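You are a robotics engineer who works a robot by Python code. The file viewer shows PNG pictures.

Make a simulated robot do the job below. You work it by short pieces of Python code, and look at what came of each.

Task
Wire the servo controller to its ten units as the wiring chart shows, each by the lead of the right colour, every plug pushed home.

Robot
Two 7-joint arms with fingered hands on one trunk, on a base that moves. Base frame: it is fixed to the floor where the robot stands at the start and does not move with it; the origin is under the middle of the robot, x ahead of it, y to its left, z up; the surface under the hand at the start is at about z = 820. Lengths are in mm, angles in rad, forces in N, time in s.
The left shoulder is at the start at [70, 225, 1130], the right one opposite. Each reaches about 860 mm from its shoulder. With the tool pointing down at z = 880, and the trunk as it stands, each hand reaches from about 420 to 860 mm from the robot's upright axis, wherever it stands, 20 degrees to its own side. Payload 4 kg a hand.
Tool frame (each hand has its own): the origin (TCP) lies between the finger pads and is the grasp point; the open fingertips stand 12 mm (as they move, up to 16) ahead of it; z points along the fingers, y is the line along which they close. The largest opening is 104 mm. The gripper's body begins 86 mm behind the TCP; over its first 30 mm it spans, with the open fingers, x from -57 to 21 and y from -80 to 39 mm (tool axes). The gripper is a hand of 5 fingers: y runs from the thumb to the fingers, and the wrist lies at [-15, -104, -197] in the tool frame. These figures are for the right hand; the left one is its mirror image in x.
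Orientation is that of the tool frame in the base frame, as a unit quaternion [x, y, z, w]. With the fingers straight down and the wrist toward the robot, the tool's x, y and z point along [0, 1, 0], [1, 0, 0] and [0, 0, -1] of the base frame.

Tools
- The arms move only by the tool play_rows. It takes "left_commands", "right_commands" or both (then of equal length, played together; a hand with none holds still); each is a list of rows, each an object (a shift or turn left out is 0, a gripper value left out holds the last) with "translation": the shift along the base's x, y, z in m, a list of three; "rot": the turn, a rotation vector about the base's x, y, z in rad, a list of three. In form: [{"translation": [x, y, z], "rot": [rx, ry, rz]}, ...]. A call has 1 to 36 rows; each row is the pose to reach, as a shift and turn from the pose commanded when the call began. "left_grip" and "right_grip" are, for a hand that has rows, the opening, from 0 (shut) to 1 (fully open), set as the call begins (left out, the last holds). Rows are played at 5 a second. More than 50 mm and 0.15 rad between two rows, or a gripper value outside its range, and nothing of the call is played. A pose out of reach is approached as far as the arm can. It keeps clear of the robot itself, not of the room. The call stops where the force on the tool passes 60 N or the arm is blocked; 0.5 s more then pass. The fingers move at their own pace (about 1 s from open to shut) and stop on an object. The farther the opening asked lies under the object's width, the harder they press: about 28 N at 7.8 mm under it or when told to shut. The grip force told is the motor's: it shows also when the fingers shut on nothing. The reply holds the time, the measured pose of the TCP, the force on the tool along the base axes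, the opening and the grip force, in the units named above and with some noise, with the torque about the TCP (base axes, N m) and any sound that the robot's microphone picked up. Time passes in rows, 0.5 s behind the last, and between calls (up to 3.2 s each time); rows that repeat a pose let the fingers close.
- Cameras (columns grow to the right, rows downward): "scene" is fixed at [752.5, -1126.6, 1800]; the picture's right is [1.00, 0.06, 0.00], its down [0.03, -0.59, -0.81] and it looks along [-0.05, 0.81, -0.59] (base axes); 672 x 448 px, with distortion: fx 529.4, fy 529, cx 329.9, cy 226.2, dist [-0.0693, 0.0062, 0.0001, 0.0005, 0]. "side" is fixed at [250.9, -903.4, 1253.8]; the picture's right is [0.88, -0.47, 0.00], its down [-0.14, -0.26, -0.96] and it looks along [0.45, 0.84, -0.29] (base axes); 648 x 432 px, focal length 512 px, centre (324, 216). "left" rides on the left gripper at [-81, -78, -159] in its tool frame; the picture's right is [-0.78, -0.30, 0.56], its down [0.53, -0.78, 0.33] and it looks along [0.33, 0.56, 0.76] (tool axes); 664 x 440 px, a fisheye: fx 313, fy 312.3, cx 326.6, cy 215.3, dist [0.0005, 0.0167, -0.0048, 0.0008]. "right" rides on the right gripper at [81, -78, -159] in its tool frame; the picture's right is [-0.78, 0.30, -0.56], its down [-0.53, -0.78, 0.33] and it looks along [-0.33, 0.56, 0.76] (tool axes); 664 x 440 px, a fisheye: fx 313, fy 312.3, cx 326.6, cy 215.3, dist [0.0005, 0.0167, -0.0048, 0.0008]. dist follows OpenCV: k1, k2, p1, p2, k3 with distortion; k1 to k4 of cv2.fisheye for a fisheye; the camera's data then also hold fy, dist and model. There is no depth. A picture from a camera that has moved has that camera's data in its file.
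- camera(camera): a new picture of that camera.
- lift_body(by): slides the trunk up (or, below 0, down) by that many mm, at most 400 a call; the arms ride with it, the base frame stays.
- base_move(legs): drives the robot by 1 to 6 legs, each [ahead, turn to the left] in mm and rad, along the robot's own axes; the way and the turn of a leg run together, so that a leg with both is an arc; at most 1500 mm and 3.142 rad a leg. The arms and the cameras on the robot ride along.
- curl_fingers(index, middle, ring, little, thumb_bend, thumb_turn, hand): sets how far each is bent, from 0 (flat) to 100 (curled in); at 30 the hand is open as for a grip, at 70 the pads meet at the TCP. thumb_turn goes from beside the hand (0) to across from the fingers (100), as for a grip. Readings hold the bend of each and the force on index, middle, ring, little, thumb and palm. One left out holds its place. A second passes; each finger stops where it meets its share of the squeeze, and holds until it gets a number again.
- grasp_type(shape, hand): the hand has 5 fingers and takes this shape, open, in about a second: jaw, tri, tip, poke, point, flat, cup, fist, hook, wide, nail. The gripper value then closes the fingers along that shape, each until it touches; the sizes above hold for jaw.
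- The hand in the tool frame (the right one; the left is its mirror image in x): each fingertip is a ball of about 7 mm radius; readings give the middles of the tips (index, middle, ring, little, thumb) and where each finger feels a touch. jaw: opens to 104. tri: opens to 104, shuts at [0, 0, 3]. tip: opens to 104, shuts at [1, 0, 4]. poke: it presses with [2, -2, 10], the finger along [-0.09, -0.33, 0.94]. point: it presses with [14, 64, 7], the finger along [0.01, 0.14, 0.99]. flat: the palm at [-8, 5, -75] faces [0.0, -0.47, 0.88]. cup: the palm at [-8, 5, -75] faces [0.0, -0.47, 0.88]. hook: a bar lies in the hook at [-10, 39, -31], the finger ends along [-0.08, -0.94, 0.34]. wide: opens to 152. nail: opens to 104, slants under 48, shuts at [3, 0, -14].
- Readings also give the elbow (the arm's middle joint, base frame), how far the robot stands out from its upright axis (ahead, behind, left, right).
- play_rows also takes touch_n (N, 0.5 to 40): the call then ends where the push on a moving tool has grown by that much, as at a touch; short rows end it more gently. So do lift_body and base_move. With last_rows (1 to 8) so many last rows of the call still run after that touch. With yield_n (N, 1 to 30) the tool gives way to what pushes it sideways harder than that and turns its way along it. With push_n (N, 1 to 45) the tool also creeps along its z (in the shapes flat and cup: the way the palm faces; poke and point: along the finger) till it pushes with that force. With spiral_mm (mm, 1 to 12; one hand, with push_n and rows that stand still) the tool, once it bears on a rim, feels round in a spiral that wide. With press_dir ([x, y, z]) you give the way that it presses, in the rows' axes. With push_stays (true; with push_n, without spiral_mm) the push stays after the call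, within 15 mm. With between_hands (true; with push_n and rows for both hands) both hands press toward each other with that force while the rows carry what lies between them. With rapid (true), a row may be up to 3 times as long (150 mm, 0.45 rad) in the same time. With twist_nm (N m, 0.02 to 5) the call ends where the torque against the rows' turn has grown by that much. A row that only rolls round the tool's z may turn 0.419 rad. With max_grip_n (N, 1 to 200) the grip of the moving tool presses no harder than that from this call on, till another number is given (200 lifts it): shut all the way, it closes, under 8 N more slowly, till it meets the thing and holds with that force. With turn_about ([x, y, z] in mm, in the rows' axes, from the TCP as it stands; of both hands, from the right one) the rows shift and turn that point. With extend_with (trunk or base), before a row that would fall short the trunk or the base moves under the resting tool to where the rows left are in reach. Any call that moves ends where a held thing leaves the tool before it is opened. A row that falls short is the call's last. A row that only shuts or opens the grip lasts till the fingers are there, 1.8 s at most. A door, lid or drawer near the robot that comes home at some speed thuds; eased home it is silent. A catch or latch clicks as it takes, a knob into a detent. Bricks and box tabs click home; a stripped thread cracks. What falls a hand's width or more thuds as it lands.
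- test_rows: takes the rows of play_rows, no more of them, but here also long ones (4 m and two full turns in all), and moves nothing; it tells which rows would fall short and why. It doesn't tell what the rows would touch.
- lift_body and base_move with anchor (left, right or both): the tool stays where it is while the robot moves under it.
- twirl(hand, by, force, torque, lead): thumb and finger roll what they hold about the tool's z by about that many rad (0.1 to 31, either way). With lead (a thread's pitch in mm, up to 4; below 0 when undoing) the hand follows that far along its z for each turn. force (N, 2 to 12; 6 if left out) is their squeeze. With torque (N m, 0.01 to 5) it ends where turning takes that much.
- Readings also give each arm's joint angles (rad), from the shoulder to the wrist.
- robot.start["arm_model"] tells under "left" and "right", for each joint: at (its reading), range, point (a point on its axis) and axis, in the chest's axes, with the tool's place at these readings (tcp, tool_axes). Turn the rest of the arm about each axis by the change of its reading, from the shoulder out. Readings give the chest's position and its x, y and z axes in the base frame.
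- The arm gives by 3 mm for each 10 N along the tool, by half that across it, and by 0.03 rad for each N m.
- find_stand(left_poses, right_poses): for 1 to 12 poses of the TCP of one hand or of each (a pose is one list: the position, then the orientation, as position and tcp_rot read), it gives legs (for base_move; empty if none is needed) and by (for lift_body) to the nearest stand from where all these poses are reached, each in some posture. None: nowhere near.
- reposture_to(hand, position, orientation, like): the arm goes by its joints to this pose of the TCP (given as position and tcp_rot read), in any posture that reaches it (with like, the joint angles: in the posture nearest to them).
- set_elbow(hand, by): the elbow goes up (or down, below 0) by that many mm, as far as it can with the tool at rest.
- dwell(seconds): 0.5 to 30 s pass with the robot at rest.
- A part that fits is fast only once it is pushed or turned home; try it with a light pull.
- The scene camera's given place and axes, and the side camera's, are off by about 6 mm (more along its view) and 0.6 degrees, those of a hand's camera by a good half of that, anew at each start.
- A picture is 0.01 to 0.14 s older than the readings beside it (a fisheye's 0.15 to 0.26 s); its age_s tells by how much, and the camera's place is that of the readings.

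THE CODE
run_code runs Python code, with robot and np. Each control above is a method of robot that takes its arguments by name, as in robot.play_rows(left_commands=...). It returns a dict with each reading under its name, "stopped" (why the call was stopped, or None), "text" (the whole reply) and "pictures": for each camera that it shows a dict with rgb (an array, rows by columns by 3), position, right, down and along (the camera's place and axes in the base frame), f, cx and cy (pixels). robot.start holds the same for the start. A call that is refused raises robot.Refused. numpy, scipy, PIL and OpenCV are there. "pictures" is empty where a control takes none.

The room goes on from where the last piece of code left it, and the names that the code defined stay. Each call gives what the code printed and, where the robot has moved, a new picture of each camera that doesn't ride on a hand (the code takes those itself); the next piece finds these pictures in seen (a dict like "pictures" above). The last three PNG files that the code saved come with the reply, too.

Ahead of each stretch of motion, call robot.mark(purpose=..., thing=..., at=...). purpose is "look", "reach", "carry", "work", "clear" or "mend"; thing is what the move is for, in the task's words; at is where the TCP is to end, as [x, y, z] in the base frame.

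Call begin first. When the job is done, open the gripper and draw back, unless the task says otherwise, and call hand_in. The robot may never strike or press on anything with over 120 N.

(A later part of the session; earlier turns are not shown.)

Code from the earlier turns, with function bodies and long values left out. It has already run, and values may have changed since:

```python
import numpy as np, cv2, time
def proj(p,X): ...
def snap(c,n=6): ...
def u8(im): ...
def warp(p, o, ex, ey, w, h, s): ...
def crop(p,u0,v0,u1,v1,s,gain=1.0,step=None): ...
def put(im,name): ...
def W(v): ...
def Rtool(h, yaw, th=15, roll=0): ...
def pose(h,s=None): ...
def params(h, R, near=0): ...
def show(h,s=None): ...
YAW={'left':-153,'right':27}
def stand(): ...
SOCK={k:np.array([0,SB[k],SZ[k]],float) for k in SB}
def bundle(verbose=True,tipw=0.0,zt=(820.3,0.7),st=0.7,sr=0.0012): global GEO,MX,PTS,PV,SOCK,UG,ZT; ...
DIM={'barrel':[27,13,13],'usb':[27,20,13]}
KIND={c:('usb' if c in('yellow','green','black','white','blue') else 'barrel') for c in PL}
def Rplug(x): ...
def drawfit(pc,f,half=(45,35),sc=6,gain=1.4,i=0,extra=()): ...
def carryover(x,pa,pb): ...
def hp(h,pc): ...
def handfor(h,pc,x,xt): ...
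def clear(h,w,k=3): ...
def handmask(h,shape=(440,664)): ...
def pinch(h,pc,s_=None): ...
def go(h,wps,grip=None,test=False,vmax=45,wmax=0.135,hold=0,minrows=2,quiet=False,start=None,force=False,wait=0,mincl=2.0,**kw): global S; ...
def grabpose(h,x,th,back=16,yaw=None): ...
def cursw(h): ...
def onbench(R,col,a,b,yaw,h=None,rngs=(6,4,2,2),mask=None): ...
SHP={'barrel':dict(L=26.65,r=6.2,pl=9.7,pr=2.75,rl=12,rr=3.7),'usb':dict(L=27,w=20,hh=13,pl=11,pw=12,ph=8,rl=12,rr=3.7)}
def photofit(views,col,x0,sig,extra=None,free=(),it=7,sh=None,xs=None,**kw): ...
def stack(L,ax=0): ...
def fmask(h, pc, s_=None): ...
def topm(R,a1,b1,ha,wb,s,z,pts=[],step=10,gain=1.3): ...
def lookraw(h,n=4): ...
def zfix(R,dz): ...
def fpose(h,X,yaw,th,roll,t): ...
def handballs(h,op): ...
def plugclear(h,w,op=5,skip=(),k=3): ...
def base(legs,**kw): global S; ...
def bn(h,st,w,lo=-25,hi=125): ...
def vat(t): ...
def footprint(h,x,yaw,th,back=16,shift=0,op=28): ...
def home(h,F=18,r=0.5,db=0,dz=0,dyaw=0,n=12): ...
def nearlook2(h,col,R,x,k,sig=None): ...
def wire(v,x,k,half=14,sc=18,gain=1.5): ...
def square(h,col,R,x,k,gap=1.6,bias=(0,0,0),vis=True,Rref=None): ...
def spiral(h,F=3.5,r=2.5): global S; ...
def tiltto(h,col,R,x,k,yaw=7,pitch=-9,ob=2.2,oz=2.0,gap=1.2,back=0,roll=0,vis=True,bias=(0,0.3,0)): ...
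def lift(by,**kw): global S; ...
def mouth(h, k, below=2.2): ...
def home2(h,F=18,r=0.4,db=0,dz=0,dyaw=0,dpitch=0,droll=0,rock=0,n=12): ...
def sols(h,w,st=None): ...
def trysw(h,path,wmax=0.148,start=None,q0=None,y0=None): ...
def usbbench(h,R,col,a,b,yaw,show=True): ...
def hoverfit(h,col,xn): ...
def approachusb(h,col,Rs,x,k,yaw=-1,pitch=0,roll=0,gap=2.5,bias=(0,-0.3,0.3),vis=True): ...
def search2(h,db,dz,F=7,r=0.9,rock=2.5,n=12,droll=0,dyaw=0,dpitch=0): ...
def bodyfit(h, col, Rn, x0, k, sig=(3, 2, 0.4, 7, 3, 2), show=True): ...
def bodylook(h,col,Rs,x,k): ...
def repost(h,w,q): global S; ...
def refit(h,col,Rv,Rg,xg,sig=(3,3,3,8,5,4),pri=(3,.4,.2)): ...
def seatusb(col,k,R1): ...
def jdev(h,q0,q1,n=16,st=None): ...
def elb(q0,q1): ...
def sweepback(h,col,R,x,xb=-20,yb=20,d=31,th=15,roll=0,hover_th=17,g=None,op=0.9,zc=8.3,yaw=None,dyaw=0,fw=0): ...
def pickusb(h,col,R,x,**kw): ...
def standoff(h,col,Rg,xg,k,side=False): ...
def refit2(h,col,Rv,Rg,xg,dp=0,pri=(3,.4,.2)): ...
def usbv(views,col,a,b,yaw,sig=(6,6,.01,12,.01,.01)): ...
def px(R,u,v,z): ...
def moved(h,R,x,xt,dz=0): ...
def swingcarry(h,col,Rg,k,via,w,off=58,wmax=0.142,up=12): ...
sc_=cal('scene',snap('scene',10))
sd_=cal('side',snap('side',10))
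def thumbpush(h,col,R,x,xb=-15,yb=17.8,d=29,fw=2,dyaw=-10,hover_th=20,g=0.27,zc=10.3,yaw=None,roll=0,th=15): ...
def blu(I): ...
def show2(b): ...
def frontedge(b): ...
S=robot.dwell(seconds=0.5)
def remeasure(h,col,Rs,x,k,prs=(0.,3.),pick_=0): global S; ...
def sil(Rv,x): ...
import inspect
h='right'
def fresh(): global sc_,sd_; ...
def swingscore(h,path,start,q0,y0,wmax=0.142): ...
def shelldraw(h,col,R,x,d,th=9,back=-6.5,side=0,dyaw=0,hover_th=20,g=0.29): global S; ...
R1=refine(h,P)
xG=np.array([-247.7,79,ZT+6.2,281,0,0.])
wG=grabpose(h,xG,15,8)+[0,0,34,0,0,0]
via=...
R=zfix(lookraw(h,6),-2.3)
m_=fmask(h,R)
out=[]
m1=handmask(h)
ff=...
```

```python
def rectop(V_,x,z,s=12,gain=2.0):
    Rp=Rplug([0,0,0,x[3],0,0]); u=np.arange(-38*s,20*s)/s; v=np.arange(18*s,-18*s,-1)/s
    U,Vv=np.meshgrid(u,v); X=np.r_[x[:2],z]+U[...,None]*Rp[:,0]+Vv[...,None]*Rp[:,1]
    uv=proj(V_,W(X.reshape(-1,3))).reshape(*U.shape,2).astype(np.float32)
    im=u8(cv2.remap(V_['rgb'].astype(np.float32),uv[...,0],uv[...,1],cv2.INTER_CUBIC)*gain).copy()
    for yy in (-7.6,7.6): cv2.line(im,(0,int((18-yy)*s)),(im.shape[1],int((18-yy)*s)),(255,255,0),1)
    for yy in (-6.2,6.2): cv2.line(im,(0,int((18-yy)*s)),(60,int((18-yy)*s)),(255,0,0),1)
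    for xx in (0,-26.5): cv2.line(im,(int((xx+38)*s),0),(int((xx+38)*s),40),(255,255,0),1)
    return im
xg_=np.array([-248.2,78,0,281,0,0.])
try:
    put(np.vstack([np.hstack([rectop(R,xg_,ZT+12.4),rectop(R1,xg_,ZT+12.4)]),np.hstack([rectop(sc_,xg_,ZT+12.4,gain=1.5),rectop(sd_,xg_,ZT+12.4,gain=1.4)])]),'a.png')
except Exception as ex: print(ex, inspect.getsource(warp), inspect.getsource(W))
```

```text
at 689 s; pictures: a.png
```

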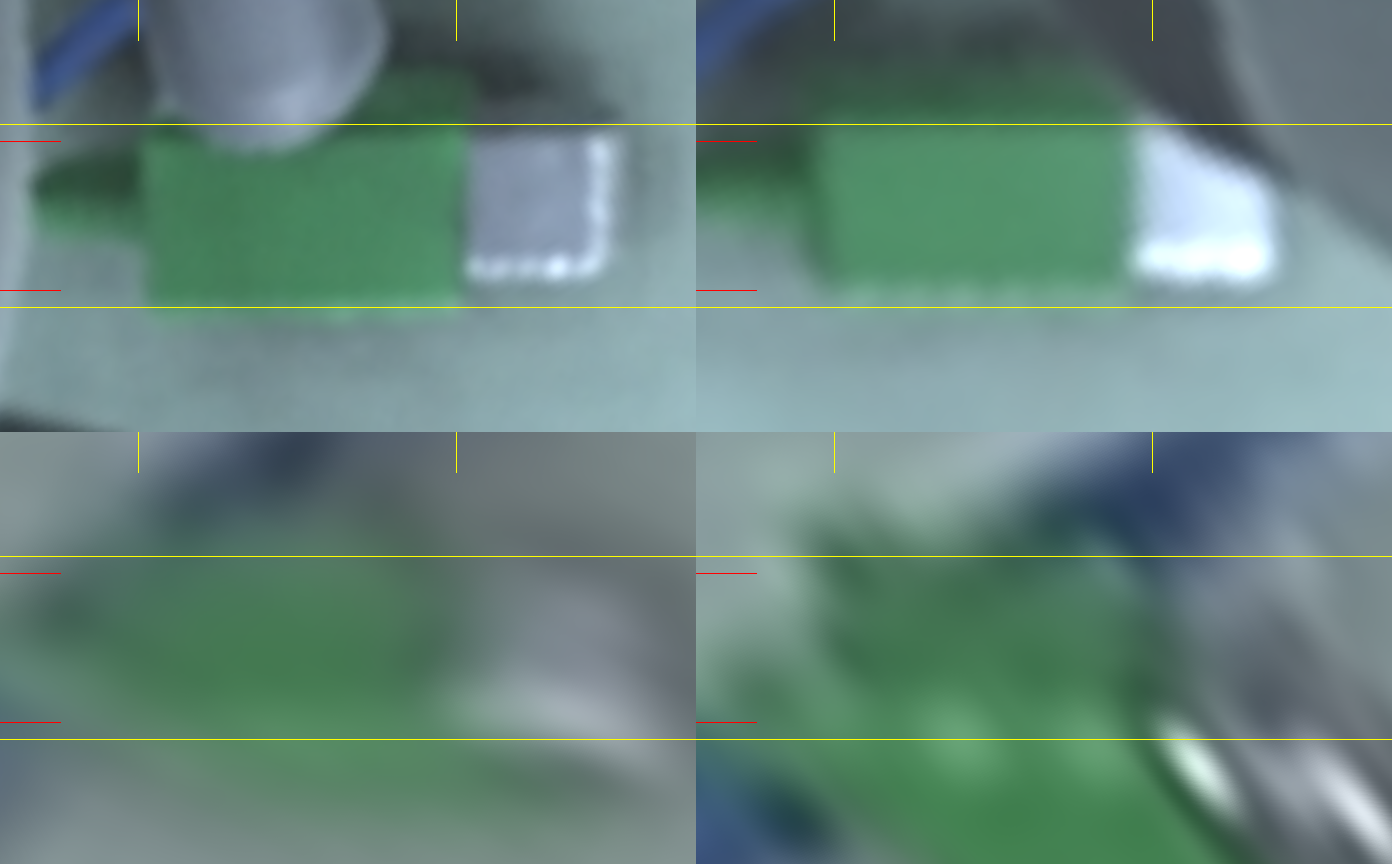

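```python
fG=usbbench(h,R,'green',-248.3,77.8,281); xG=fG['x'].copy(); print(onbench(R,'green',*xG[[0,1,3]],mask=fmask(h,R),rngs=(6,4,3,2))['x'])
for th_ in (17,19,21):
    w=grabpose(h,xG,th_,18); w[:3]+=Rplug(xG)@[0,-2.6,0]; Rt=Rtool(h,*w[3:])
    print(th_,{nm:(np.round(Rplug(xG).T@(w[:3]+Rt@c-xG[:3]))[:2].tolist(),round((w[:3]+Rt@c)[2]-r-ZT,1)) for nm,(c,r) in handballs(h,25).items() if (w[:3]+Rt@c)[2]-r-ZT<22})
    xs=np.r_[SOCK['SYNCHRO']-[0.7,0,0],0,0,0]; wh=grabpose(h,xs,th_,18); wh[2]+=xs[2]-ZT-6.2; print('   home',clear(h,wh,3),plugclear(h,wh,10),bn(h,stand(),wh,lo=-10),bn(h,stand(),wh-[58,0,0,0,0,0],lo=-10))
```

```text
green [-248.36   77.66  825.57  279.91] 2.21 1713
green [-248.19   77.55  825.57  282.27] 0.19 34
[-248.19   77.55  825.57  282.27   -0.     -0.  ]
17 {'iT': ([-17.0, -22.0], np.float64(1.2)), 'iDIP': ([-19.0, -39.0], np.float64(6.9)), 'tT': ([-18.0, 18.0], np.float64(2.0)), 'tIP': ([-18.0, 40.0], np.float64(0.8)), 'mid': ([-38.0, -22.0], np.float64(20.9)), 'ring': ([-57.0, -19.0], np.float64(20.4))}
   home [(10.7, 'thIP', 'SYNCHRO'), (11.5, 'tipT', 'SYNCHRO'), (12.5, 'thIP', 'AIR')] [(31.4, 'tIP', 'AIR'), (36.5, 'tMCP', 'AIR'), (39.6, 'iPIP', 'FOOT')] 0.45 0.74
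19 {'iT': ([-17.0, -22.0], np.float64(1.2)), 'iDIP': ([-19.0, -39.0], np.float64(6.8)), 'tT': ([-18.0, 18.0], np.float64(1.9)), 'tIP': ([-18.0, 40.0], np.float64(0.7)), 'mid': ([-39.0, -22.0], np.float64(20.2)), 'ring': ([-57.0, -19.0], np.float64(19.0))}
   home [(10.8, 'thIP', 'SYNCHRO'), (11.5, 'tipT', 'SYNCHRO'), (12.6, 'thIP', 'AIR')] [(31.4, 'tIP', 'AIR'), (36.3, 'tMCP', 'AIR'), (39.5, 'iPIP', 'FOOT')] 0.48 0.73
21 {'iT': ([-17.0, -22.0], np.float64(1.2)), 'iDIP': ([-20.0, -39.0], np.float64(6.8)), 'tT': ([-18.0, 18.0], np.float64(1.9)), 'tIP': ([-18.0, 40.0], np.float64(0.7)), 'mid': ([-39.0, -22.0], np.float64(19.4)), 'ring': ([-58.0, -19.0], np.float64(17.7))}
   home [(10.8, 'thIP', 'SYNCHRO'), (11.5, 'tipT', 'SYNCHRO'), (12.6, 'thIP', 'AIR')] [(31.4, 'tIP', 'AIR'), (36.1, 'tMCP', 'AIR'), (39.4, 'iPIP', 'FOOT')] 0.52 0.73
at 689 s; pictures: none, as the robot has not moved
```

```python
for op in (25,40,50,62):
    print(op,{nm:(np.round(c).tolist(),r) for nm,(c,r) in handballs(h,op).items()})
```

```text
25 {'iT': ([4.0, 18.0, -14.0], 7.3), 'iDIP': ([4.0, 35.0, -20.0], 8.3), 'iPIP': ([4.0, 36.0, -39.0], 10), 'tT': ([3.0, -22.0, -16.0], 8.3), 'tIP': ([3.0, -44.0, -16.0], 9.5), 'tMCP': ([3.0, -45.0, -48.0], 11), 'mid': ([-10.0, 18.0, -40.0], 9), 'ring': ([-28.0, 15.0, -45.0], 9)}
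40 {'iT': ([4.0, 26.0, -14.0], 7.3), 'iDIP': ([4.0, 42.0, -20.0], 8.3), 'iPIP': ([4.0, 40.0, -39.0], 10), 'tT': ([3.0, -30.0, -16.0], 8.3), 'tIP': ([3.0, -52.0, -16.0], 9.5), 'tMCP': ([3.0, -47.0, -48.0], 11), 'mid': ([-10.0, 18.0, -40.0], 9), 'ring': ([-28.0, 15.0, -45.0], 9)}
50 {'iT': ([4.0, 30.0, -14.0], 7.3), 'iDIP': ([4.0, 48.0, -20.0], 8.3), 'iPIP': ([4.0, 42.0, -39.0], 10), 'tT': ([3.0, -34.0, -16.0], 8.3), 'tIP': ([3.0, -56.0, -16.0], 9.5), 'tMCP': ([3.0, -49.0, -48.0], 11), 'mid': ([-10.0, 18.0, -40.0], 9), 'ring': ([-28.0, 15.0, -45.0], 9)}
62 {'iT': ([4.0, 36.0, -14.0], 7.3), 'iDIP': ([4.0, 54.0, -20.0], 8.3), 'iPIP': ([4.0, 45.0, -39.0], 10), 'tT': ([3.0, -40.0, -16.0], 8.3), 'tIP': ([3.0, -62.0, -16.0], 9.5), 'tMCP': ([3.0, -51.0, -48.0], 11), 'mid': ([-10.0, 18.0, -40.0], 9), 'ring': ([-28.0, 15.0, -45.0], 9)}
at 689 s; pictures: none, as the robot has not moved
```

```python
def thumbpush2(h,col,R,x,xb=-14,yb=18.3,d=30,fw=3,dyaw=-10,hover_th=20,g=0.27,zc=10.0,yaw=None,roll=-7,th=15):
    Rp=Rplug(x); g0=x[:3]+Rp@[xb,yb,0]; g0[2]=ZT+zc; yaw=x[3] if yaw is None else yaw; kind=KIND[col]
    wa=fpose(h,g0,yaw,th,roll,[-0.3,-39.2,-3.6]); dv=Rp@[fw,-d,0]; print(wa,pose(h)[0])
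    robot.mark(purpose='work',thing='push the %s plug clear of the cords'%col,at=W(wa[:3]+dv).tolist())
    go(h,[wa+[0,0,19,0,0,0],wa+[0,0,11,0,0,0],wa],start=hp(h,R),vmax=7,touch_n=3,quiet=True,grip=0.6)
    print('thumb',S[h+'_fingertips'][4],pose(h)[0])
    if S['stopped']: show(h); print(S.get(h+'_touch')); raise RuntimeError('touched on the way down')
    p,Rt=pose(h); e=params(h,Rt,YAW[h])
    xn=np.array(x,float); c=x[:3]+Rp@[xb+fw,yb-d-8.3-DIM[kind][1]/2,0]; xn[3]+=dyaw; xn[:3]=c-Rplug(xn)@[xb,0,0]; w=grabpose(h,xn,hover_th,17)
    go(h,[np.r_[p+dv*.9,e],np.r_[p+dv+[0,0,0.5],e],np.r_[p+dv+Rp@[0,3,0]+[0,0,5],e],np.r_[p+dv+Rp@[0,9,0]+[0,0,18],e]],vmax=8,quiet=True); show(h)
    robot.mark(purpose='reach',thing=col+' plug',at=W(w[:3]).tolist())
    go(h,[w+[0,0,30,0,0,0]],vmax=14,quiet=True,grip=g,hold=3)
    return hoverfit(h,col,xn)
xG[3]=281
R,f=thumbpush2(h,'green',R,xG)
fresh(); x=f['x'].copy(); pts=[(x[:3]+Rplug(x)@[-18,s_,0],r_) for s_,r_ in ((21,8),(43,9.5),(-21,7),(-38,8))]
put(np.hstack([topm(R,-190,170,190,170,3,ZT+3,pts=pts,step=20,gain=1.6),topm(sd_,-190,170,190,170,3,ZT+3,pts=pts,step=20)]),'b.png')
```

```text
[-271.43   86.19  830.77  281.     15.     -7.  ] [-249.38   85.48  847.6 ]
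thumb [0.2, -39.1, -4.5] [-271.54   88.04  832.2 ]
right t 693.8 p [-293.31   81.53  848.6 ] ypr [-78.74  14.88  -7.  ] F [0.05 0.63 0.7 ] T [-0.01  0.02 -0.01] open 62.0 grip 0.0 stopped None
   q [-0.223, 0.929, -0.241, 1.656, 1.478, -1.735, -1.916] elbow [-240.08 -110.74 1143.5 ] ff [0.1, 0.0, 0.0, 0.0, 0.0, 0.0] chest [-707.61   32.66 1343.5 ]
green [-278.73   70.91  825.57  258.55] 0.16 37
green [-278.56   71.96  825.57  256.73] 2.56 1502
green [-278.53   71.56  825.57  257.46] 2.78 1513
at 695 s; pictures: scene, side, a.png, b.png
```

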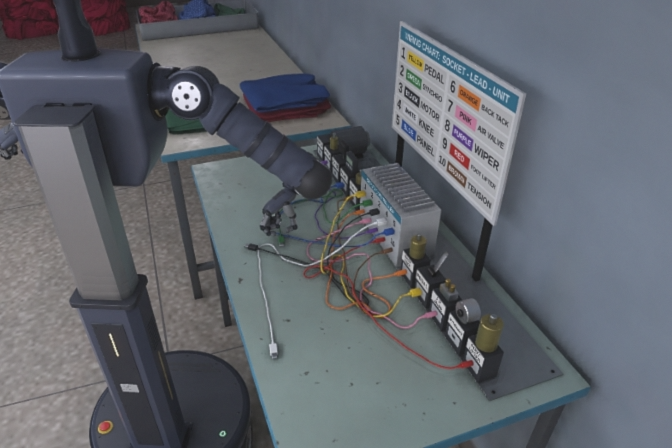

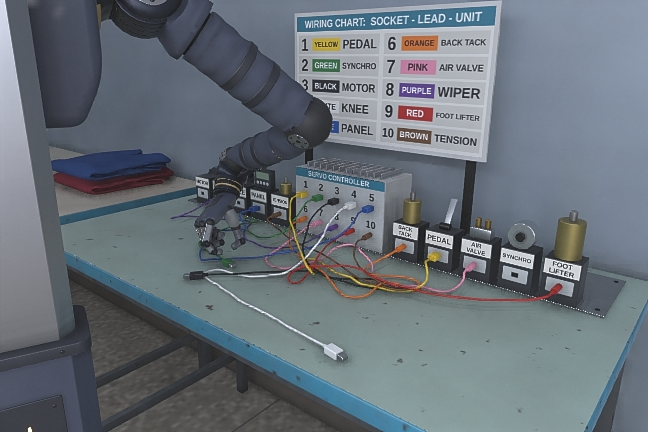

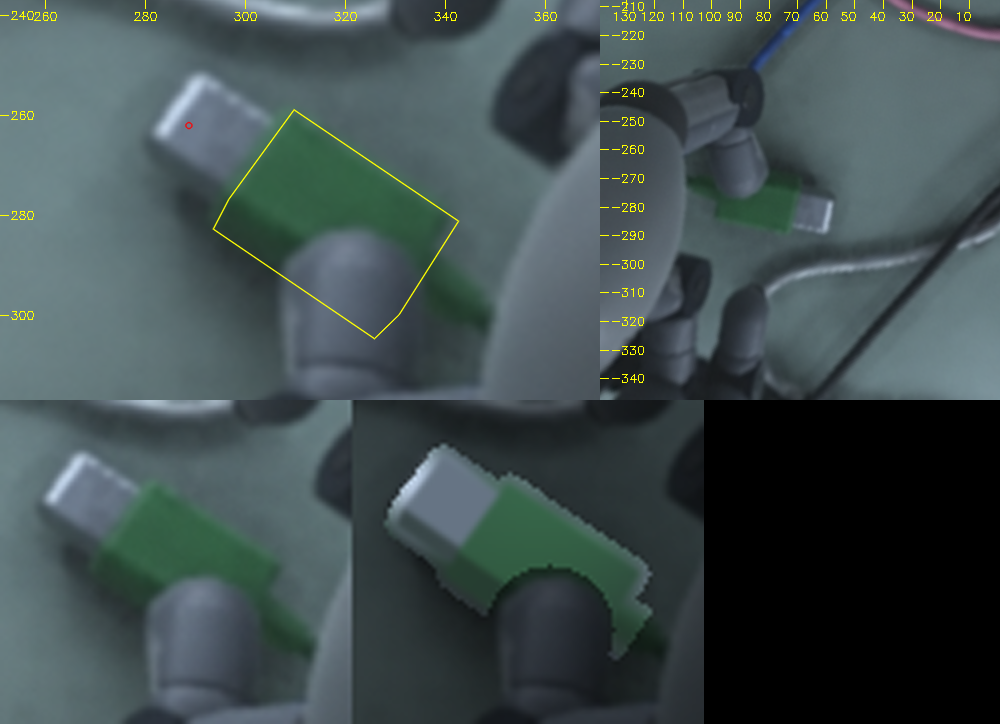

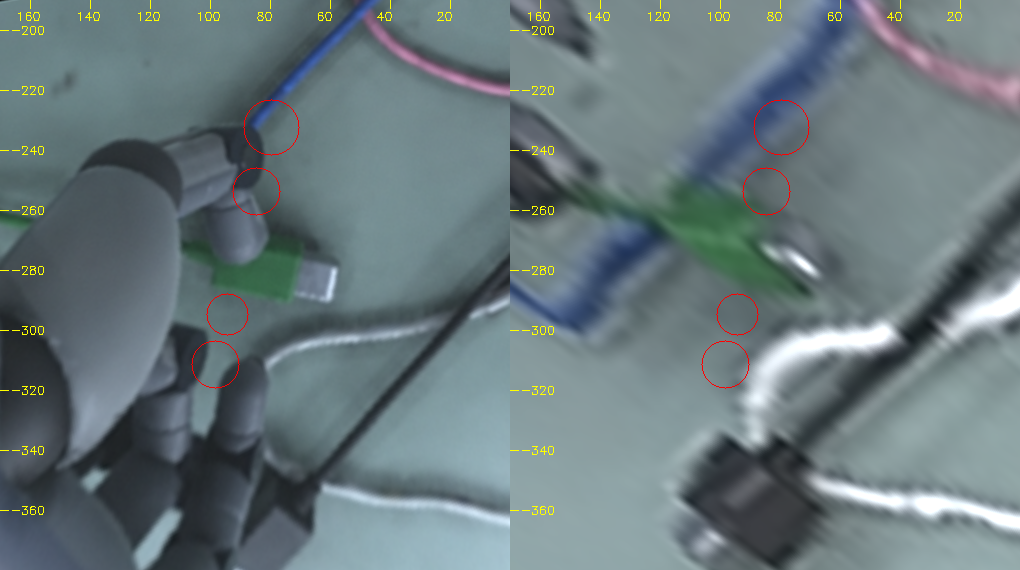

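```python
R['rgb']=snap(h,10)['rgb']
xg_=x.copy(); xg_[3]=258
put(np.vstack([np.hstack([rectop(R,xg_,ZT+12.4,gain=2.6),rectop(R,xg_,ZT+15.2,gain=2.6)]),np.hstack([cv2.resize(crop(sd_,212,250,246,272,20,1.4,10),(696,432)),cv2.resize(crop(R,200,200,420,340,3,2.0,20),(696,432))])]),'a.png')
```

```text
at 695 s; pictures: a.png
```

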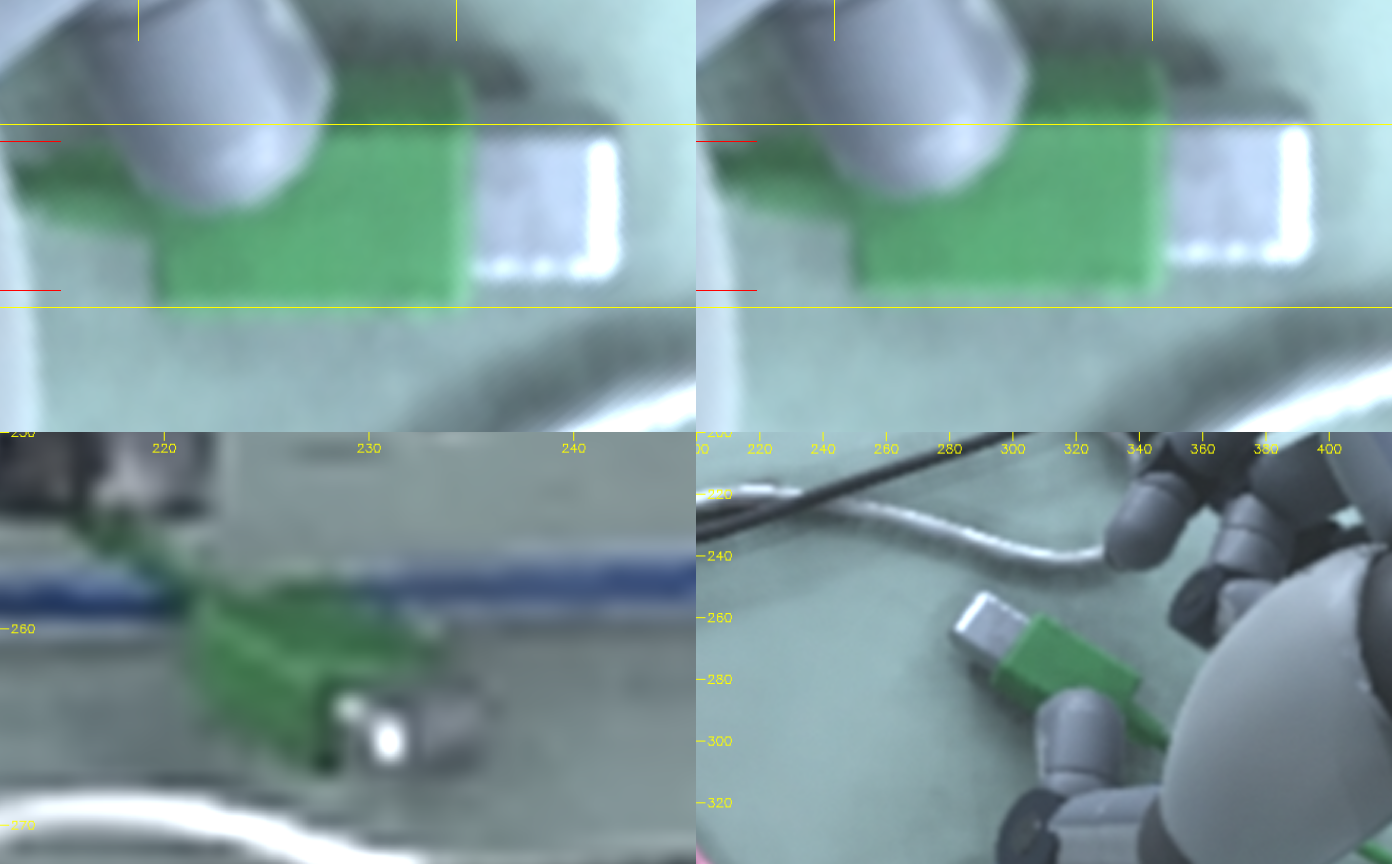

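```python
x=np.array([-278.7,71.0,ZT+6.2,258.3,0,0.])
Rg,fg=pickusb(h,'green',R,x,th=20,back=17,shift=-3)
print(S[h+'_fingertips'][0],S[h+'_fingertips'][4],S.get(h+'_touch'),S[h+'_grip_force'])
```

```text
grab [-279.8    86.4   814.02  258.3    20.      0.  ] [(110.9, 'wrist', 'ctrl'), (122.2, 'wrist', 'TENSIONtop')]
   >> stopped in row 11 (right hand): the force on the tool changed by as much as was asked; the commanded pose now lies on the row's line, as far along as the tool got
   at [-280.79   87.73  813.8 ] tips [2.2, 20.5, -14.4] [1.6, -21.9, -14.5] [None, None, None, None, [-2.5, -24.2, -7.2]]
right t 700.5 p [-281.28   88.37  814.3 ] ypr [-101.46   19.49   -0.  ] F [-0.14 -0.59  3.4 ] T [ 0.03 -0.01  0.01] open 9.8 grip 28.2 stopped None
   q [-0.269, 0.869, -0.168, 1.55, 1.452, -1.562, -1.677] elbow [-256.96 -115.96 1131.7 ] ff [27.3, 0.0, 0.1, 0.0, 25.0, 0.0] chest [-707.96   32.6  1343.5 ]
   tips [2.2, 12.6, -13.6] [4.2, -15.4, -13.7] [[0.4, 8.0, -9.3], None, None, None, [2.2, -10.4, -8.8]]
held [-284.08   70.16  825.57  253.42   -0.      0.  ] 0.22 27 dz -2.6 pinch in plug [-18.38   0.24   2.  ]
photo [-284.06   70.64  825.57  256.55   -0.      0.  ] 2.9 pinch in plug [-17.87   1.34   2.  ]
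photo [-283.94   71.15  825.57  256.37    0.      0.  ] 2.92 pinch in plug [-17.34   1.28   2.  ]
[2.2, 12.6, -13.6] [4.2, -15.4, -13.7] [[0.4, 8.0, -9.3], None, None, None, [2.2, -10.4, -8.8]] 28.2
at 701 s; pictures: scene, side, a.png
```

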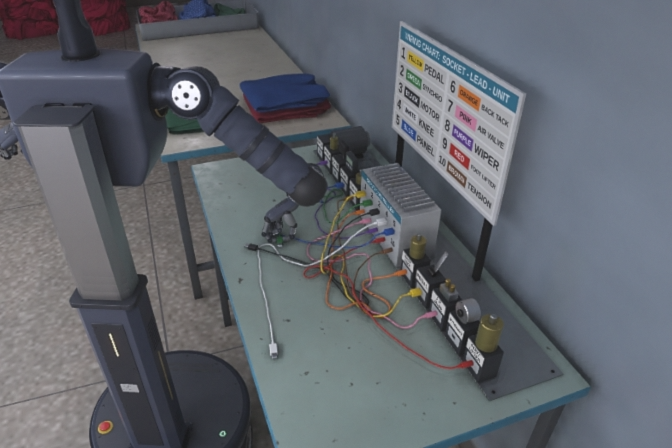

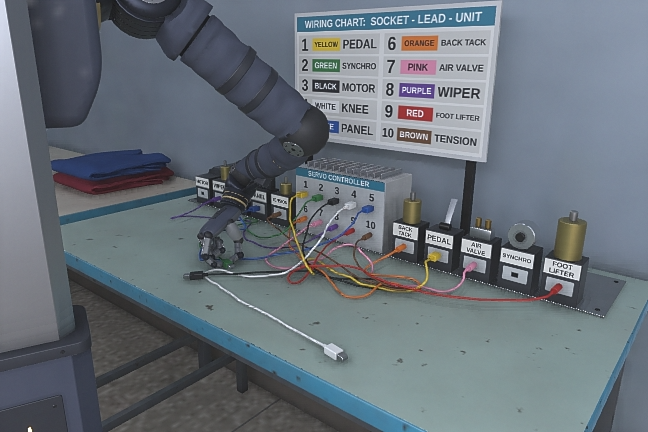

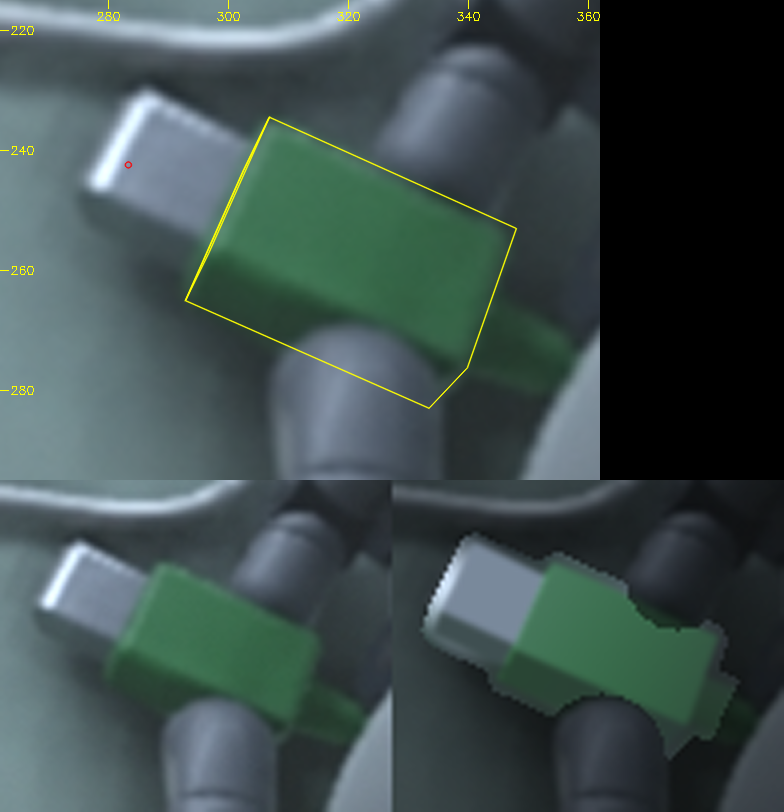

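```python
k='SYNCHRO'; sk=SOCK[k]; fg['x'][3]=255.6
w=handfor(h,Rg,fg['x'],[sk[0]-58,sk[1],sk[2],0,0,0]); print(w,YAW[h],clear(h,w+[57,0,0,0,0,0],3))
st=hp(h,Rg); up_=[np.r_[st[0]+[0,0,12],params(h,st[1],YAW[h])]]
for via in ([[-265,70,890,238,21,8],[-235,-50,965,180,21,18],[-195,-270,965,92,20,12],[-135,-420,890,22,20,2]],
            [[-265,80,890,238,21,8],[-235,0,965,180,21,18],[-205,-200,975,92,20,12],[-140,-400,900,22,20,2]]):
    via=[np.array(v,float) for v in via]; o_,Pm=trysw(h,up_+via+[w],wmax=0.142); print([round(v[2]) for v in o_[::3]])
sols(h,w)
```

```text
[ -79.17 -443.3   845.37    3.08   19.48    0.1 ] 258.74279275250797 [(13.1, 'tipT', 'SYNCHRO'), (13.6, 'thIP', 'SYNCHRO'), (14.1, 'idxPIP', 'SYNCHRO')]
35 [0.   0.38 1.01 0.5  1.27 0.44 1.36] err 1 end [-0.61  0.31  1.55  1.09  0.1  -0.87  1.39] clr (69.9, 'thIP', 'SYNCHRO') dq 0.18 every row is in reach
[1142, 1188, 1210, 1221, 1217, 1210, 1206, 1202, 1193, 1171, 1126, 1091]
35 [0.   0.3  1.   0.48 1.31 0.44 1.36] err 1 end [-0.6   0.31  1.56  1.09  0.09 -0.88  1.38] clr (69.9, 'thIP', 'SYNCHRO') dq 0.16 every row is in reach
[1142, 1183, 1202, 1207, 1208, 1209, 1205, 1203, 1192, 1164, 1119, 1088]
  sw -140 [-0.69  1.36 -1.44  1.09 -0.21 -0.25 -1.55] 0.46 1273
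  sw -120 [-0.01  1.29 -2.41  1.09 -0.51 -0.32 -0.93] 0.16 1240
  sw -20 [-0.06  0.5   2.32  1.09 -0.34 -0.8   0.61] 0.25 1063
  sw 0 [-0.22  0.4   2.09  1.09 -0.21 -0.85  0.86] 0.48 1056
  sw 20 [-0.39  0.33  1.85  1.09 -0.07 -0.88  1.1 ] 0.72 1063
  sw 40 [-0.57  0.31  1.6   1.09  0.07 -0.88  1.34] 0.58 1084
  sw 60 [-0.75  0.32  1.35  1.09  0.21 -0.85  1.58] 0.4 1117
  sw 80 [-0.93  0.38  1.11  1.09  0.34 -0.8   1.83] 0.22 1157
  sw 100 [-1.09  0.48  0.88  1.09  0.46 -0.73  2.07] 0.06 1200
at 701 s; pictures: scene, side
```

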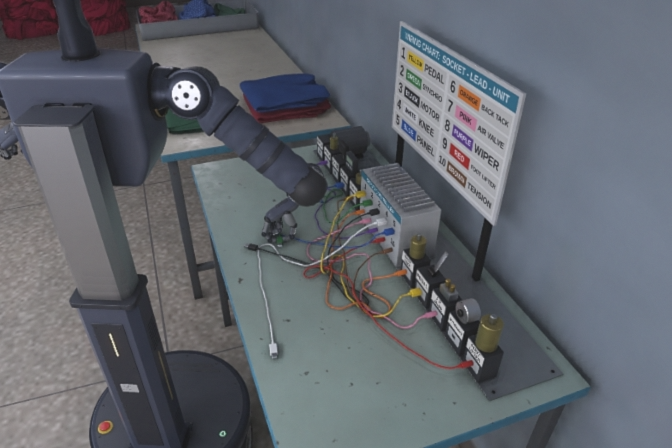

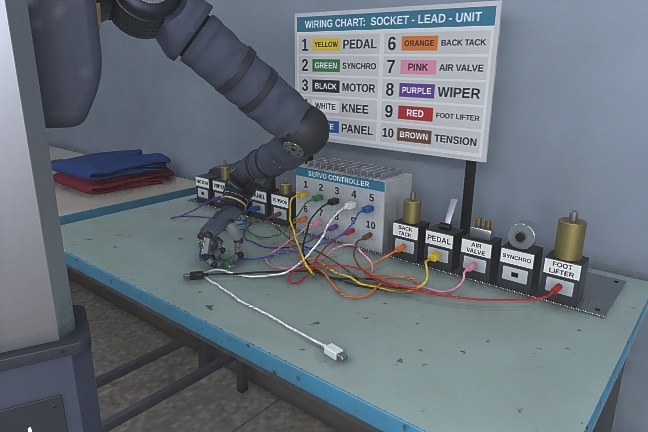

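```python
via=[np.array(v,float) for v in [[-265,80,890,238,21,8],[-235,0,965,180,21,18],[-205,-200,975,92,20,12],[-140,-400,900,22,20,2]]]
robot.mark(purpose='carry',thing='green plug to the SYNCHRO unit',at=W(w[:3]+[58,0,0]).tolist())
go(h,up_+via[:3],start=st,wmax=0.142)
fresh(); put(stack([crop(sd_,170,150,480,330,4,1.15,50),crop(sc_,230,160,480,340,4,1.25,50)]),'a.png'); print(S[h+'_fingertips'][0],S[h+'_fingertips'][4])
```

```text
right t 705.8 p [-205.76 -199.6   976.  ] ypr [91.87 20.22 12.31] F [-0.05  0.13 -0.1 ] T [-0.01 -0.01 -0.01] open 9.2 grip 12.4 stopped None
   q [-0.92, -0.061, 1.522, 1.927, 1.285, -1.311, -0.023] elbow [-571.34 -230.68 1141.8 ] ff [12.7, 0.1, 0.1, 0.0, 12.6, 0.1] chest [-707.75   32.07 1343.4 ]
[6.7, 10.9, -12.2] [5.3, -14.3, -14.1]
at 706 s; pictures: scene, side, a.png
```

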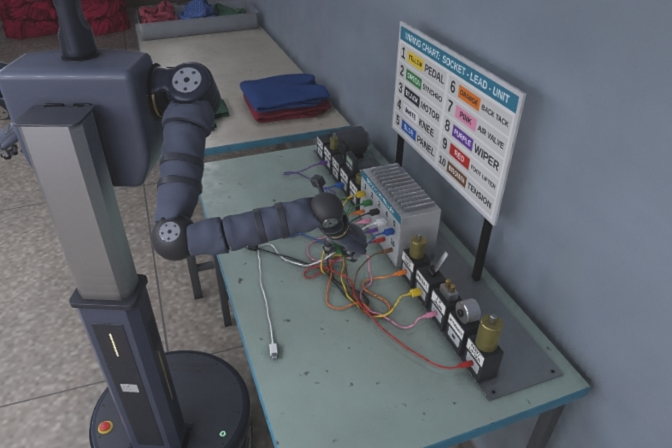

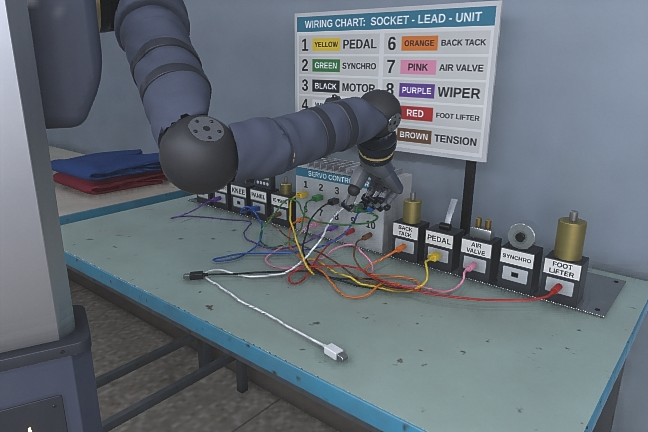

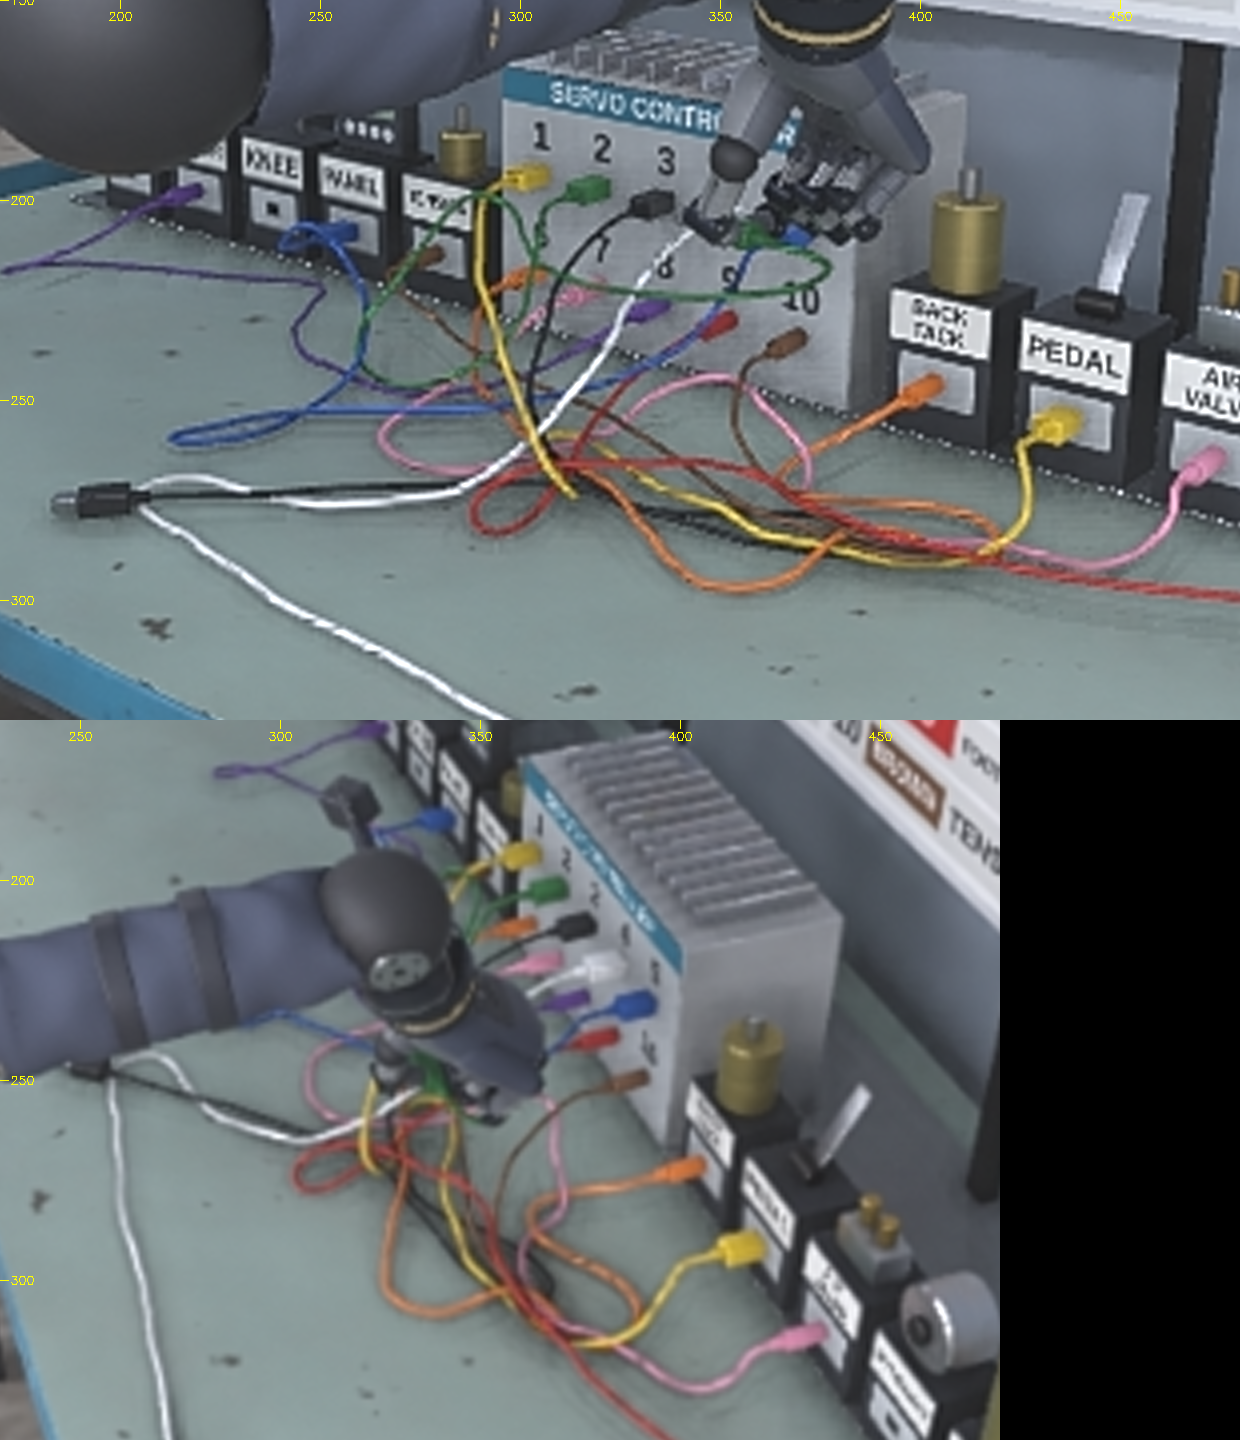

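```python
Rm=lookraw(h,5); x0=carryover(fg['x'],Rg,Rm); print(x0, S.get(h+'_touch'))
put(np.hstack([crop(Rg,265,205,385,305,5,1.8,20),crop(Rm,265,205,385,305,5,1.8,20)]),'a.png')
```

```text
[-203.23 -183.55  987.94   88.61    0.05   12.19] [[5.3, 7.5, -12.6], None, None, None, [3.9, -10.5, -11.7]]
at 706 s; pictures: a.png
```

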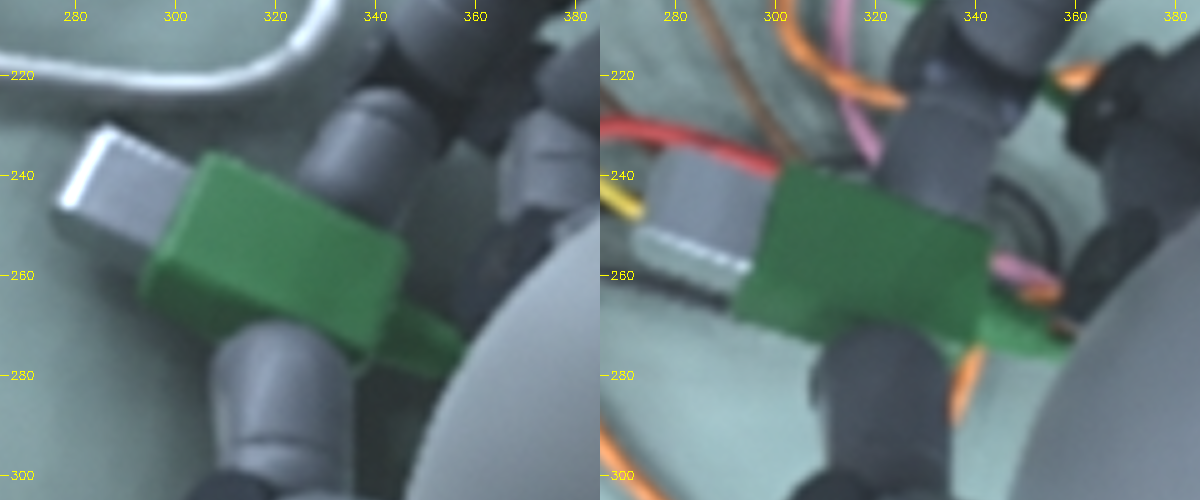

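```python
w2=w+[-2,0,0,-4,0,0]
go(h,[via[3],w2],wmax=0.13,hold=2,vmax=36); print(cursw(h)[0])
Rs,fs=standoff(h,'green',Rg,fg['x'],k)
fresh(); put(crop(sd_,170,150,620,340,3,1.15,50),'c.png')
```

```text
right t 709.3 p [ -80.14 -440.4   844.3 ] ypr [-1.07 19.28 -0.34] F [ 0.01  0.54 -0.2 ] T [-0.03 -0.01  0.  ] open 8.7 grip 12.2 stopped None
   q [-0.223, 0.382, 2.03, 1.103, -0.274, -0.878, 1.009] elbow [-368.29 -113.37 1054.7 ] ff [13.4, 0.0, 0.1, 0.0, 13.8, 0.0] chest [-707.85   32.33 1343.9 ]
5
refine n 209 ['AIR', 'FOOT', 'SYNCHRO'] [ 2.78 -1.54 -1.74] [ 0.06 -0.07 -0.04] sd [0.16 0.21 0.17] med 0.11 bias [-0.08  0.02]
rigid [ -62.78 -444.08  855.84   -4.15    0.11   -0.33] 
photo [ -61.93 -445.2   855.14   -9.09   -1.75    2.56] sd [0.04 0.08 0.15 0.19 0.34 0.44] 2.11 pinch in plug [-17.95   1.04   2.34] was [-17.89   1.04   2.  ]
sock [  -4.89 -443.05  857.31] tips [3.4, 10.9, -12.9] [5.3, -14.3, -14.1] [[1.8, 6.7, -10.9], None, None, None, [2.8, -10.1, -10.7]]
at 709 s; pictures: scene, side, a.png, b.png, c.png
```

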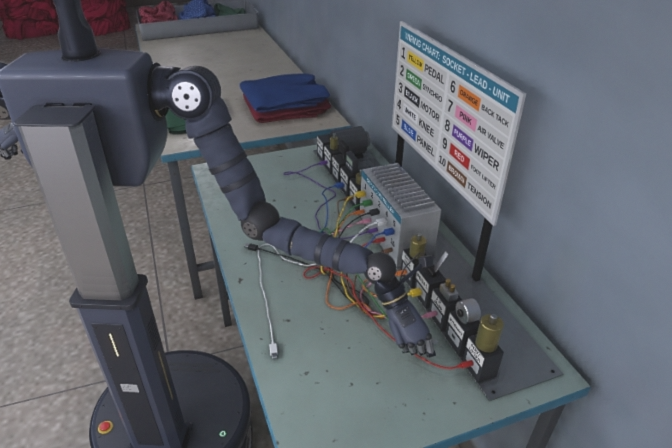

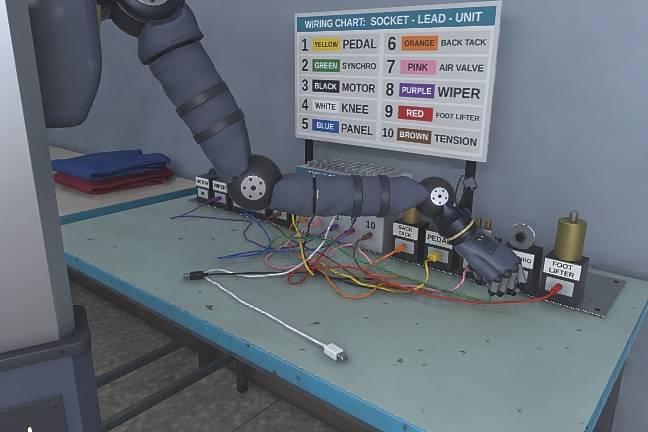

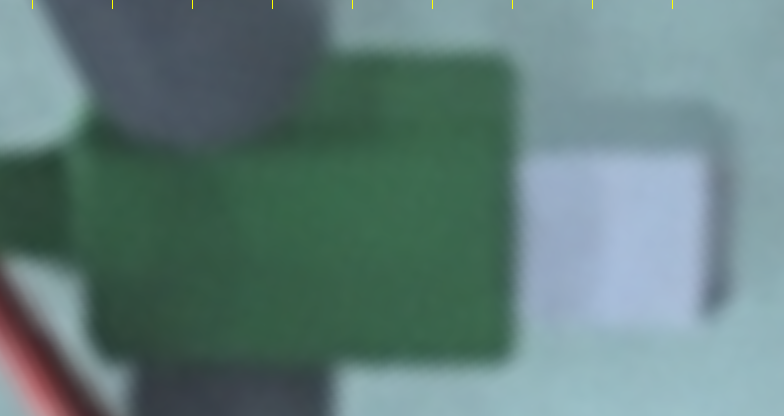

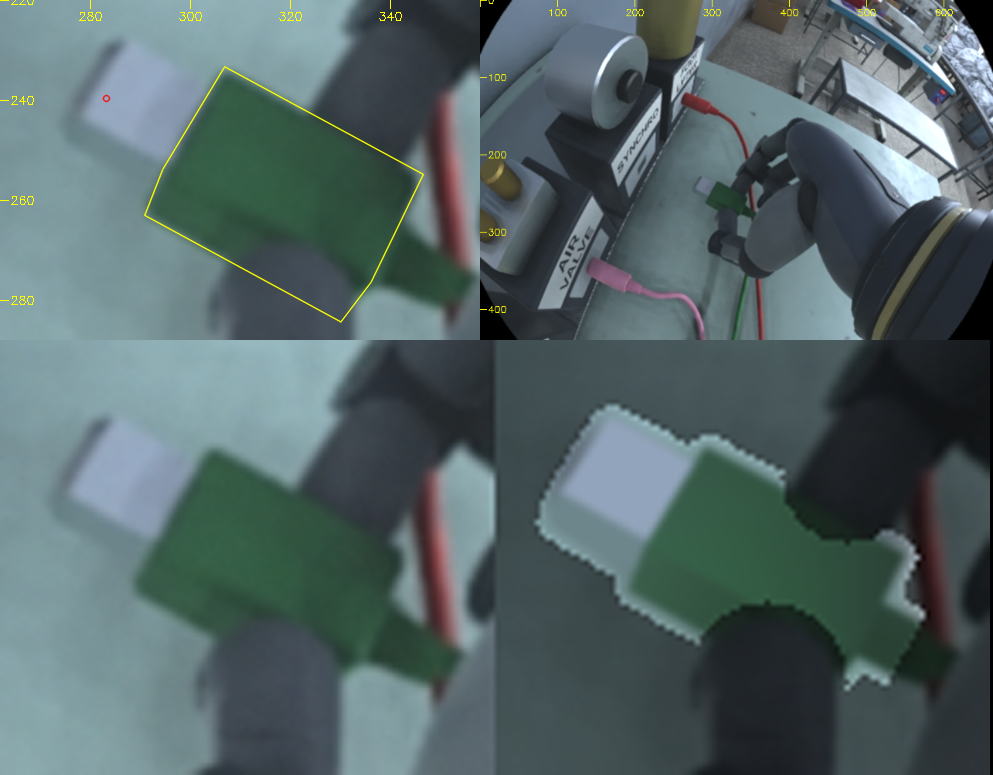

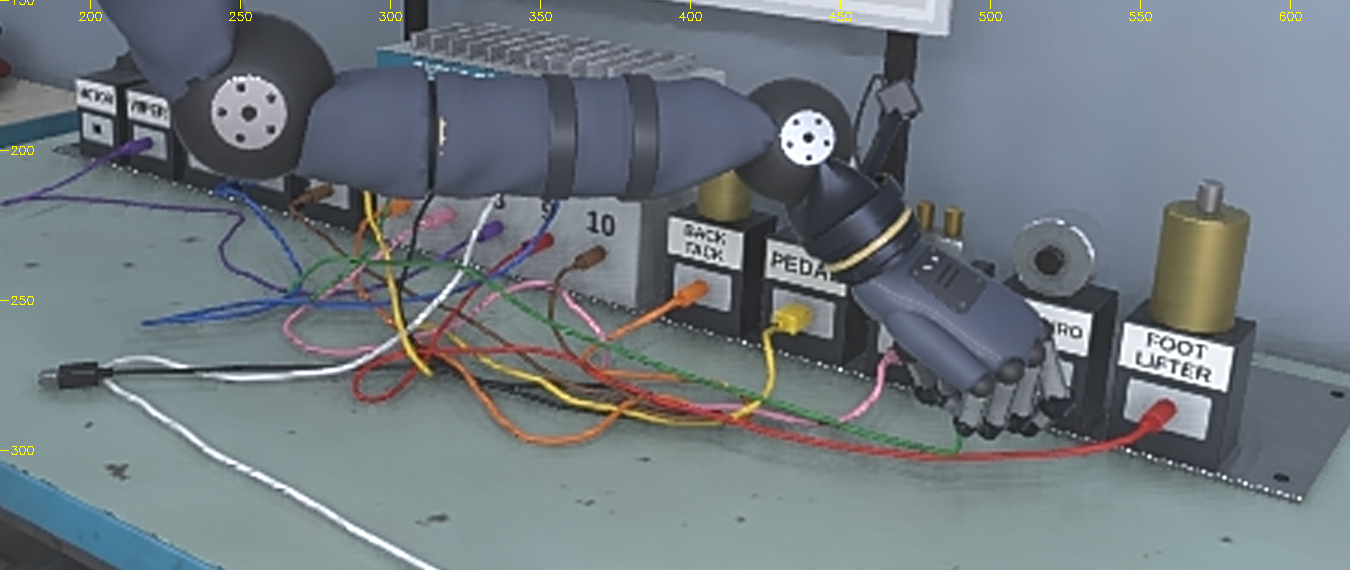

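```python
fs=refit2(h,'green',Rs,Rg,fg['x'],dp=-0.9)
OFFP=Rplug(fs['x']).T@(pinch(h,Rs,Rs['S'])-fs['x'][:3])
Rn,fn,en=approachusb(h,'green',Rs,fs['x'],k,yaw=-1.5,pitch=0.3,gap=3.6,bias=(0,-0.2,0.2))
print(en,S[h+'_fingertips'][0],S[h+'_fingertips'][4])
```

```text
photo [ -61.86 -445.17  855.47   -9.06   -0.79   -0.33] 2.1 pinch in plug [-17.97   0.89   2.36]
to [ -37.55 -443.2   845.55    6.48   20.69   -0.06] home clearance [(12.7, 'idxPIP', 'SYNCHRO'), (14.2, 'tipT', 'SYNCHRO')] [(30.8, 'tIP', 'AIR'), (37.1, 'tMCP', 'AIR')]
{'AIRl': 0.9, 'AIRr': -0.6, 'FOOTl': 0.0, 'FOOTr': 0.4, 'SYNCHROl': -0.3, 'SYNCHROr': -0.8}
right t 711.1 p [ -41.19 -444.1   845.8 ] ypr [ 6.52 20.76 -0.35] F [-0.15  0.17  0.5 ] T [0.   0.   0.03] open 8.9 grip 12.7 stopped None
   q [-0.283, 0.466, 2.002, 0.951, -0.159, -0.784, 0.911] elbow [-354.14 -134.04 1070.6 ] ff [13.8, 0.0, 0.0, 0.0, 14.1, 0.0] chest [-707.84   32.11 1343.9 ]
near [ 2.8  -1.43 -2.16] [ 0.11 -0.04 -0.03] sd [0.19 0.21 0.23] {'AIRf': -0.0, 'AIRl': -0.11, 'AIRr': 0.95, 'FOOTf': 0.1, 'FOOTr': -0.19, 'SYNCHROf': -0.07, 'SYNCHROl': 0.26, 'SYNCHROr': -0.06} table 0 None
rigid [ -20.24 -443.29  857.94   -1.63    0.37   -0.07] [-3.35 -0.58  0.71] 
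fit   [ -20.71 -442.47  857.66    1.77    0.27   -0.05] 2.32 2197 tip-socket [-3.82  0.95  0.4 ]
[-3.82  0.95  0.4 ] [3.4, 10.9, -12.9] [4.5, -15.2, -14.2]
at 711 s; pictures: scene, side, b.png
```

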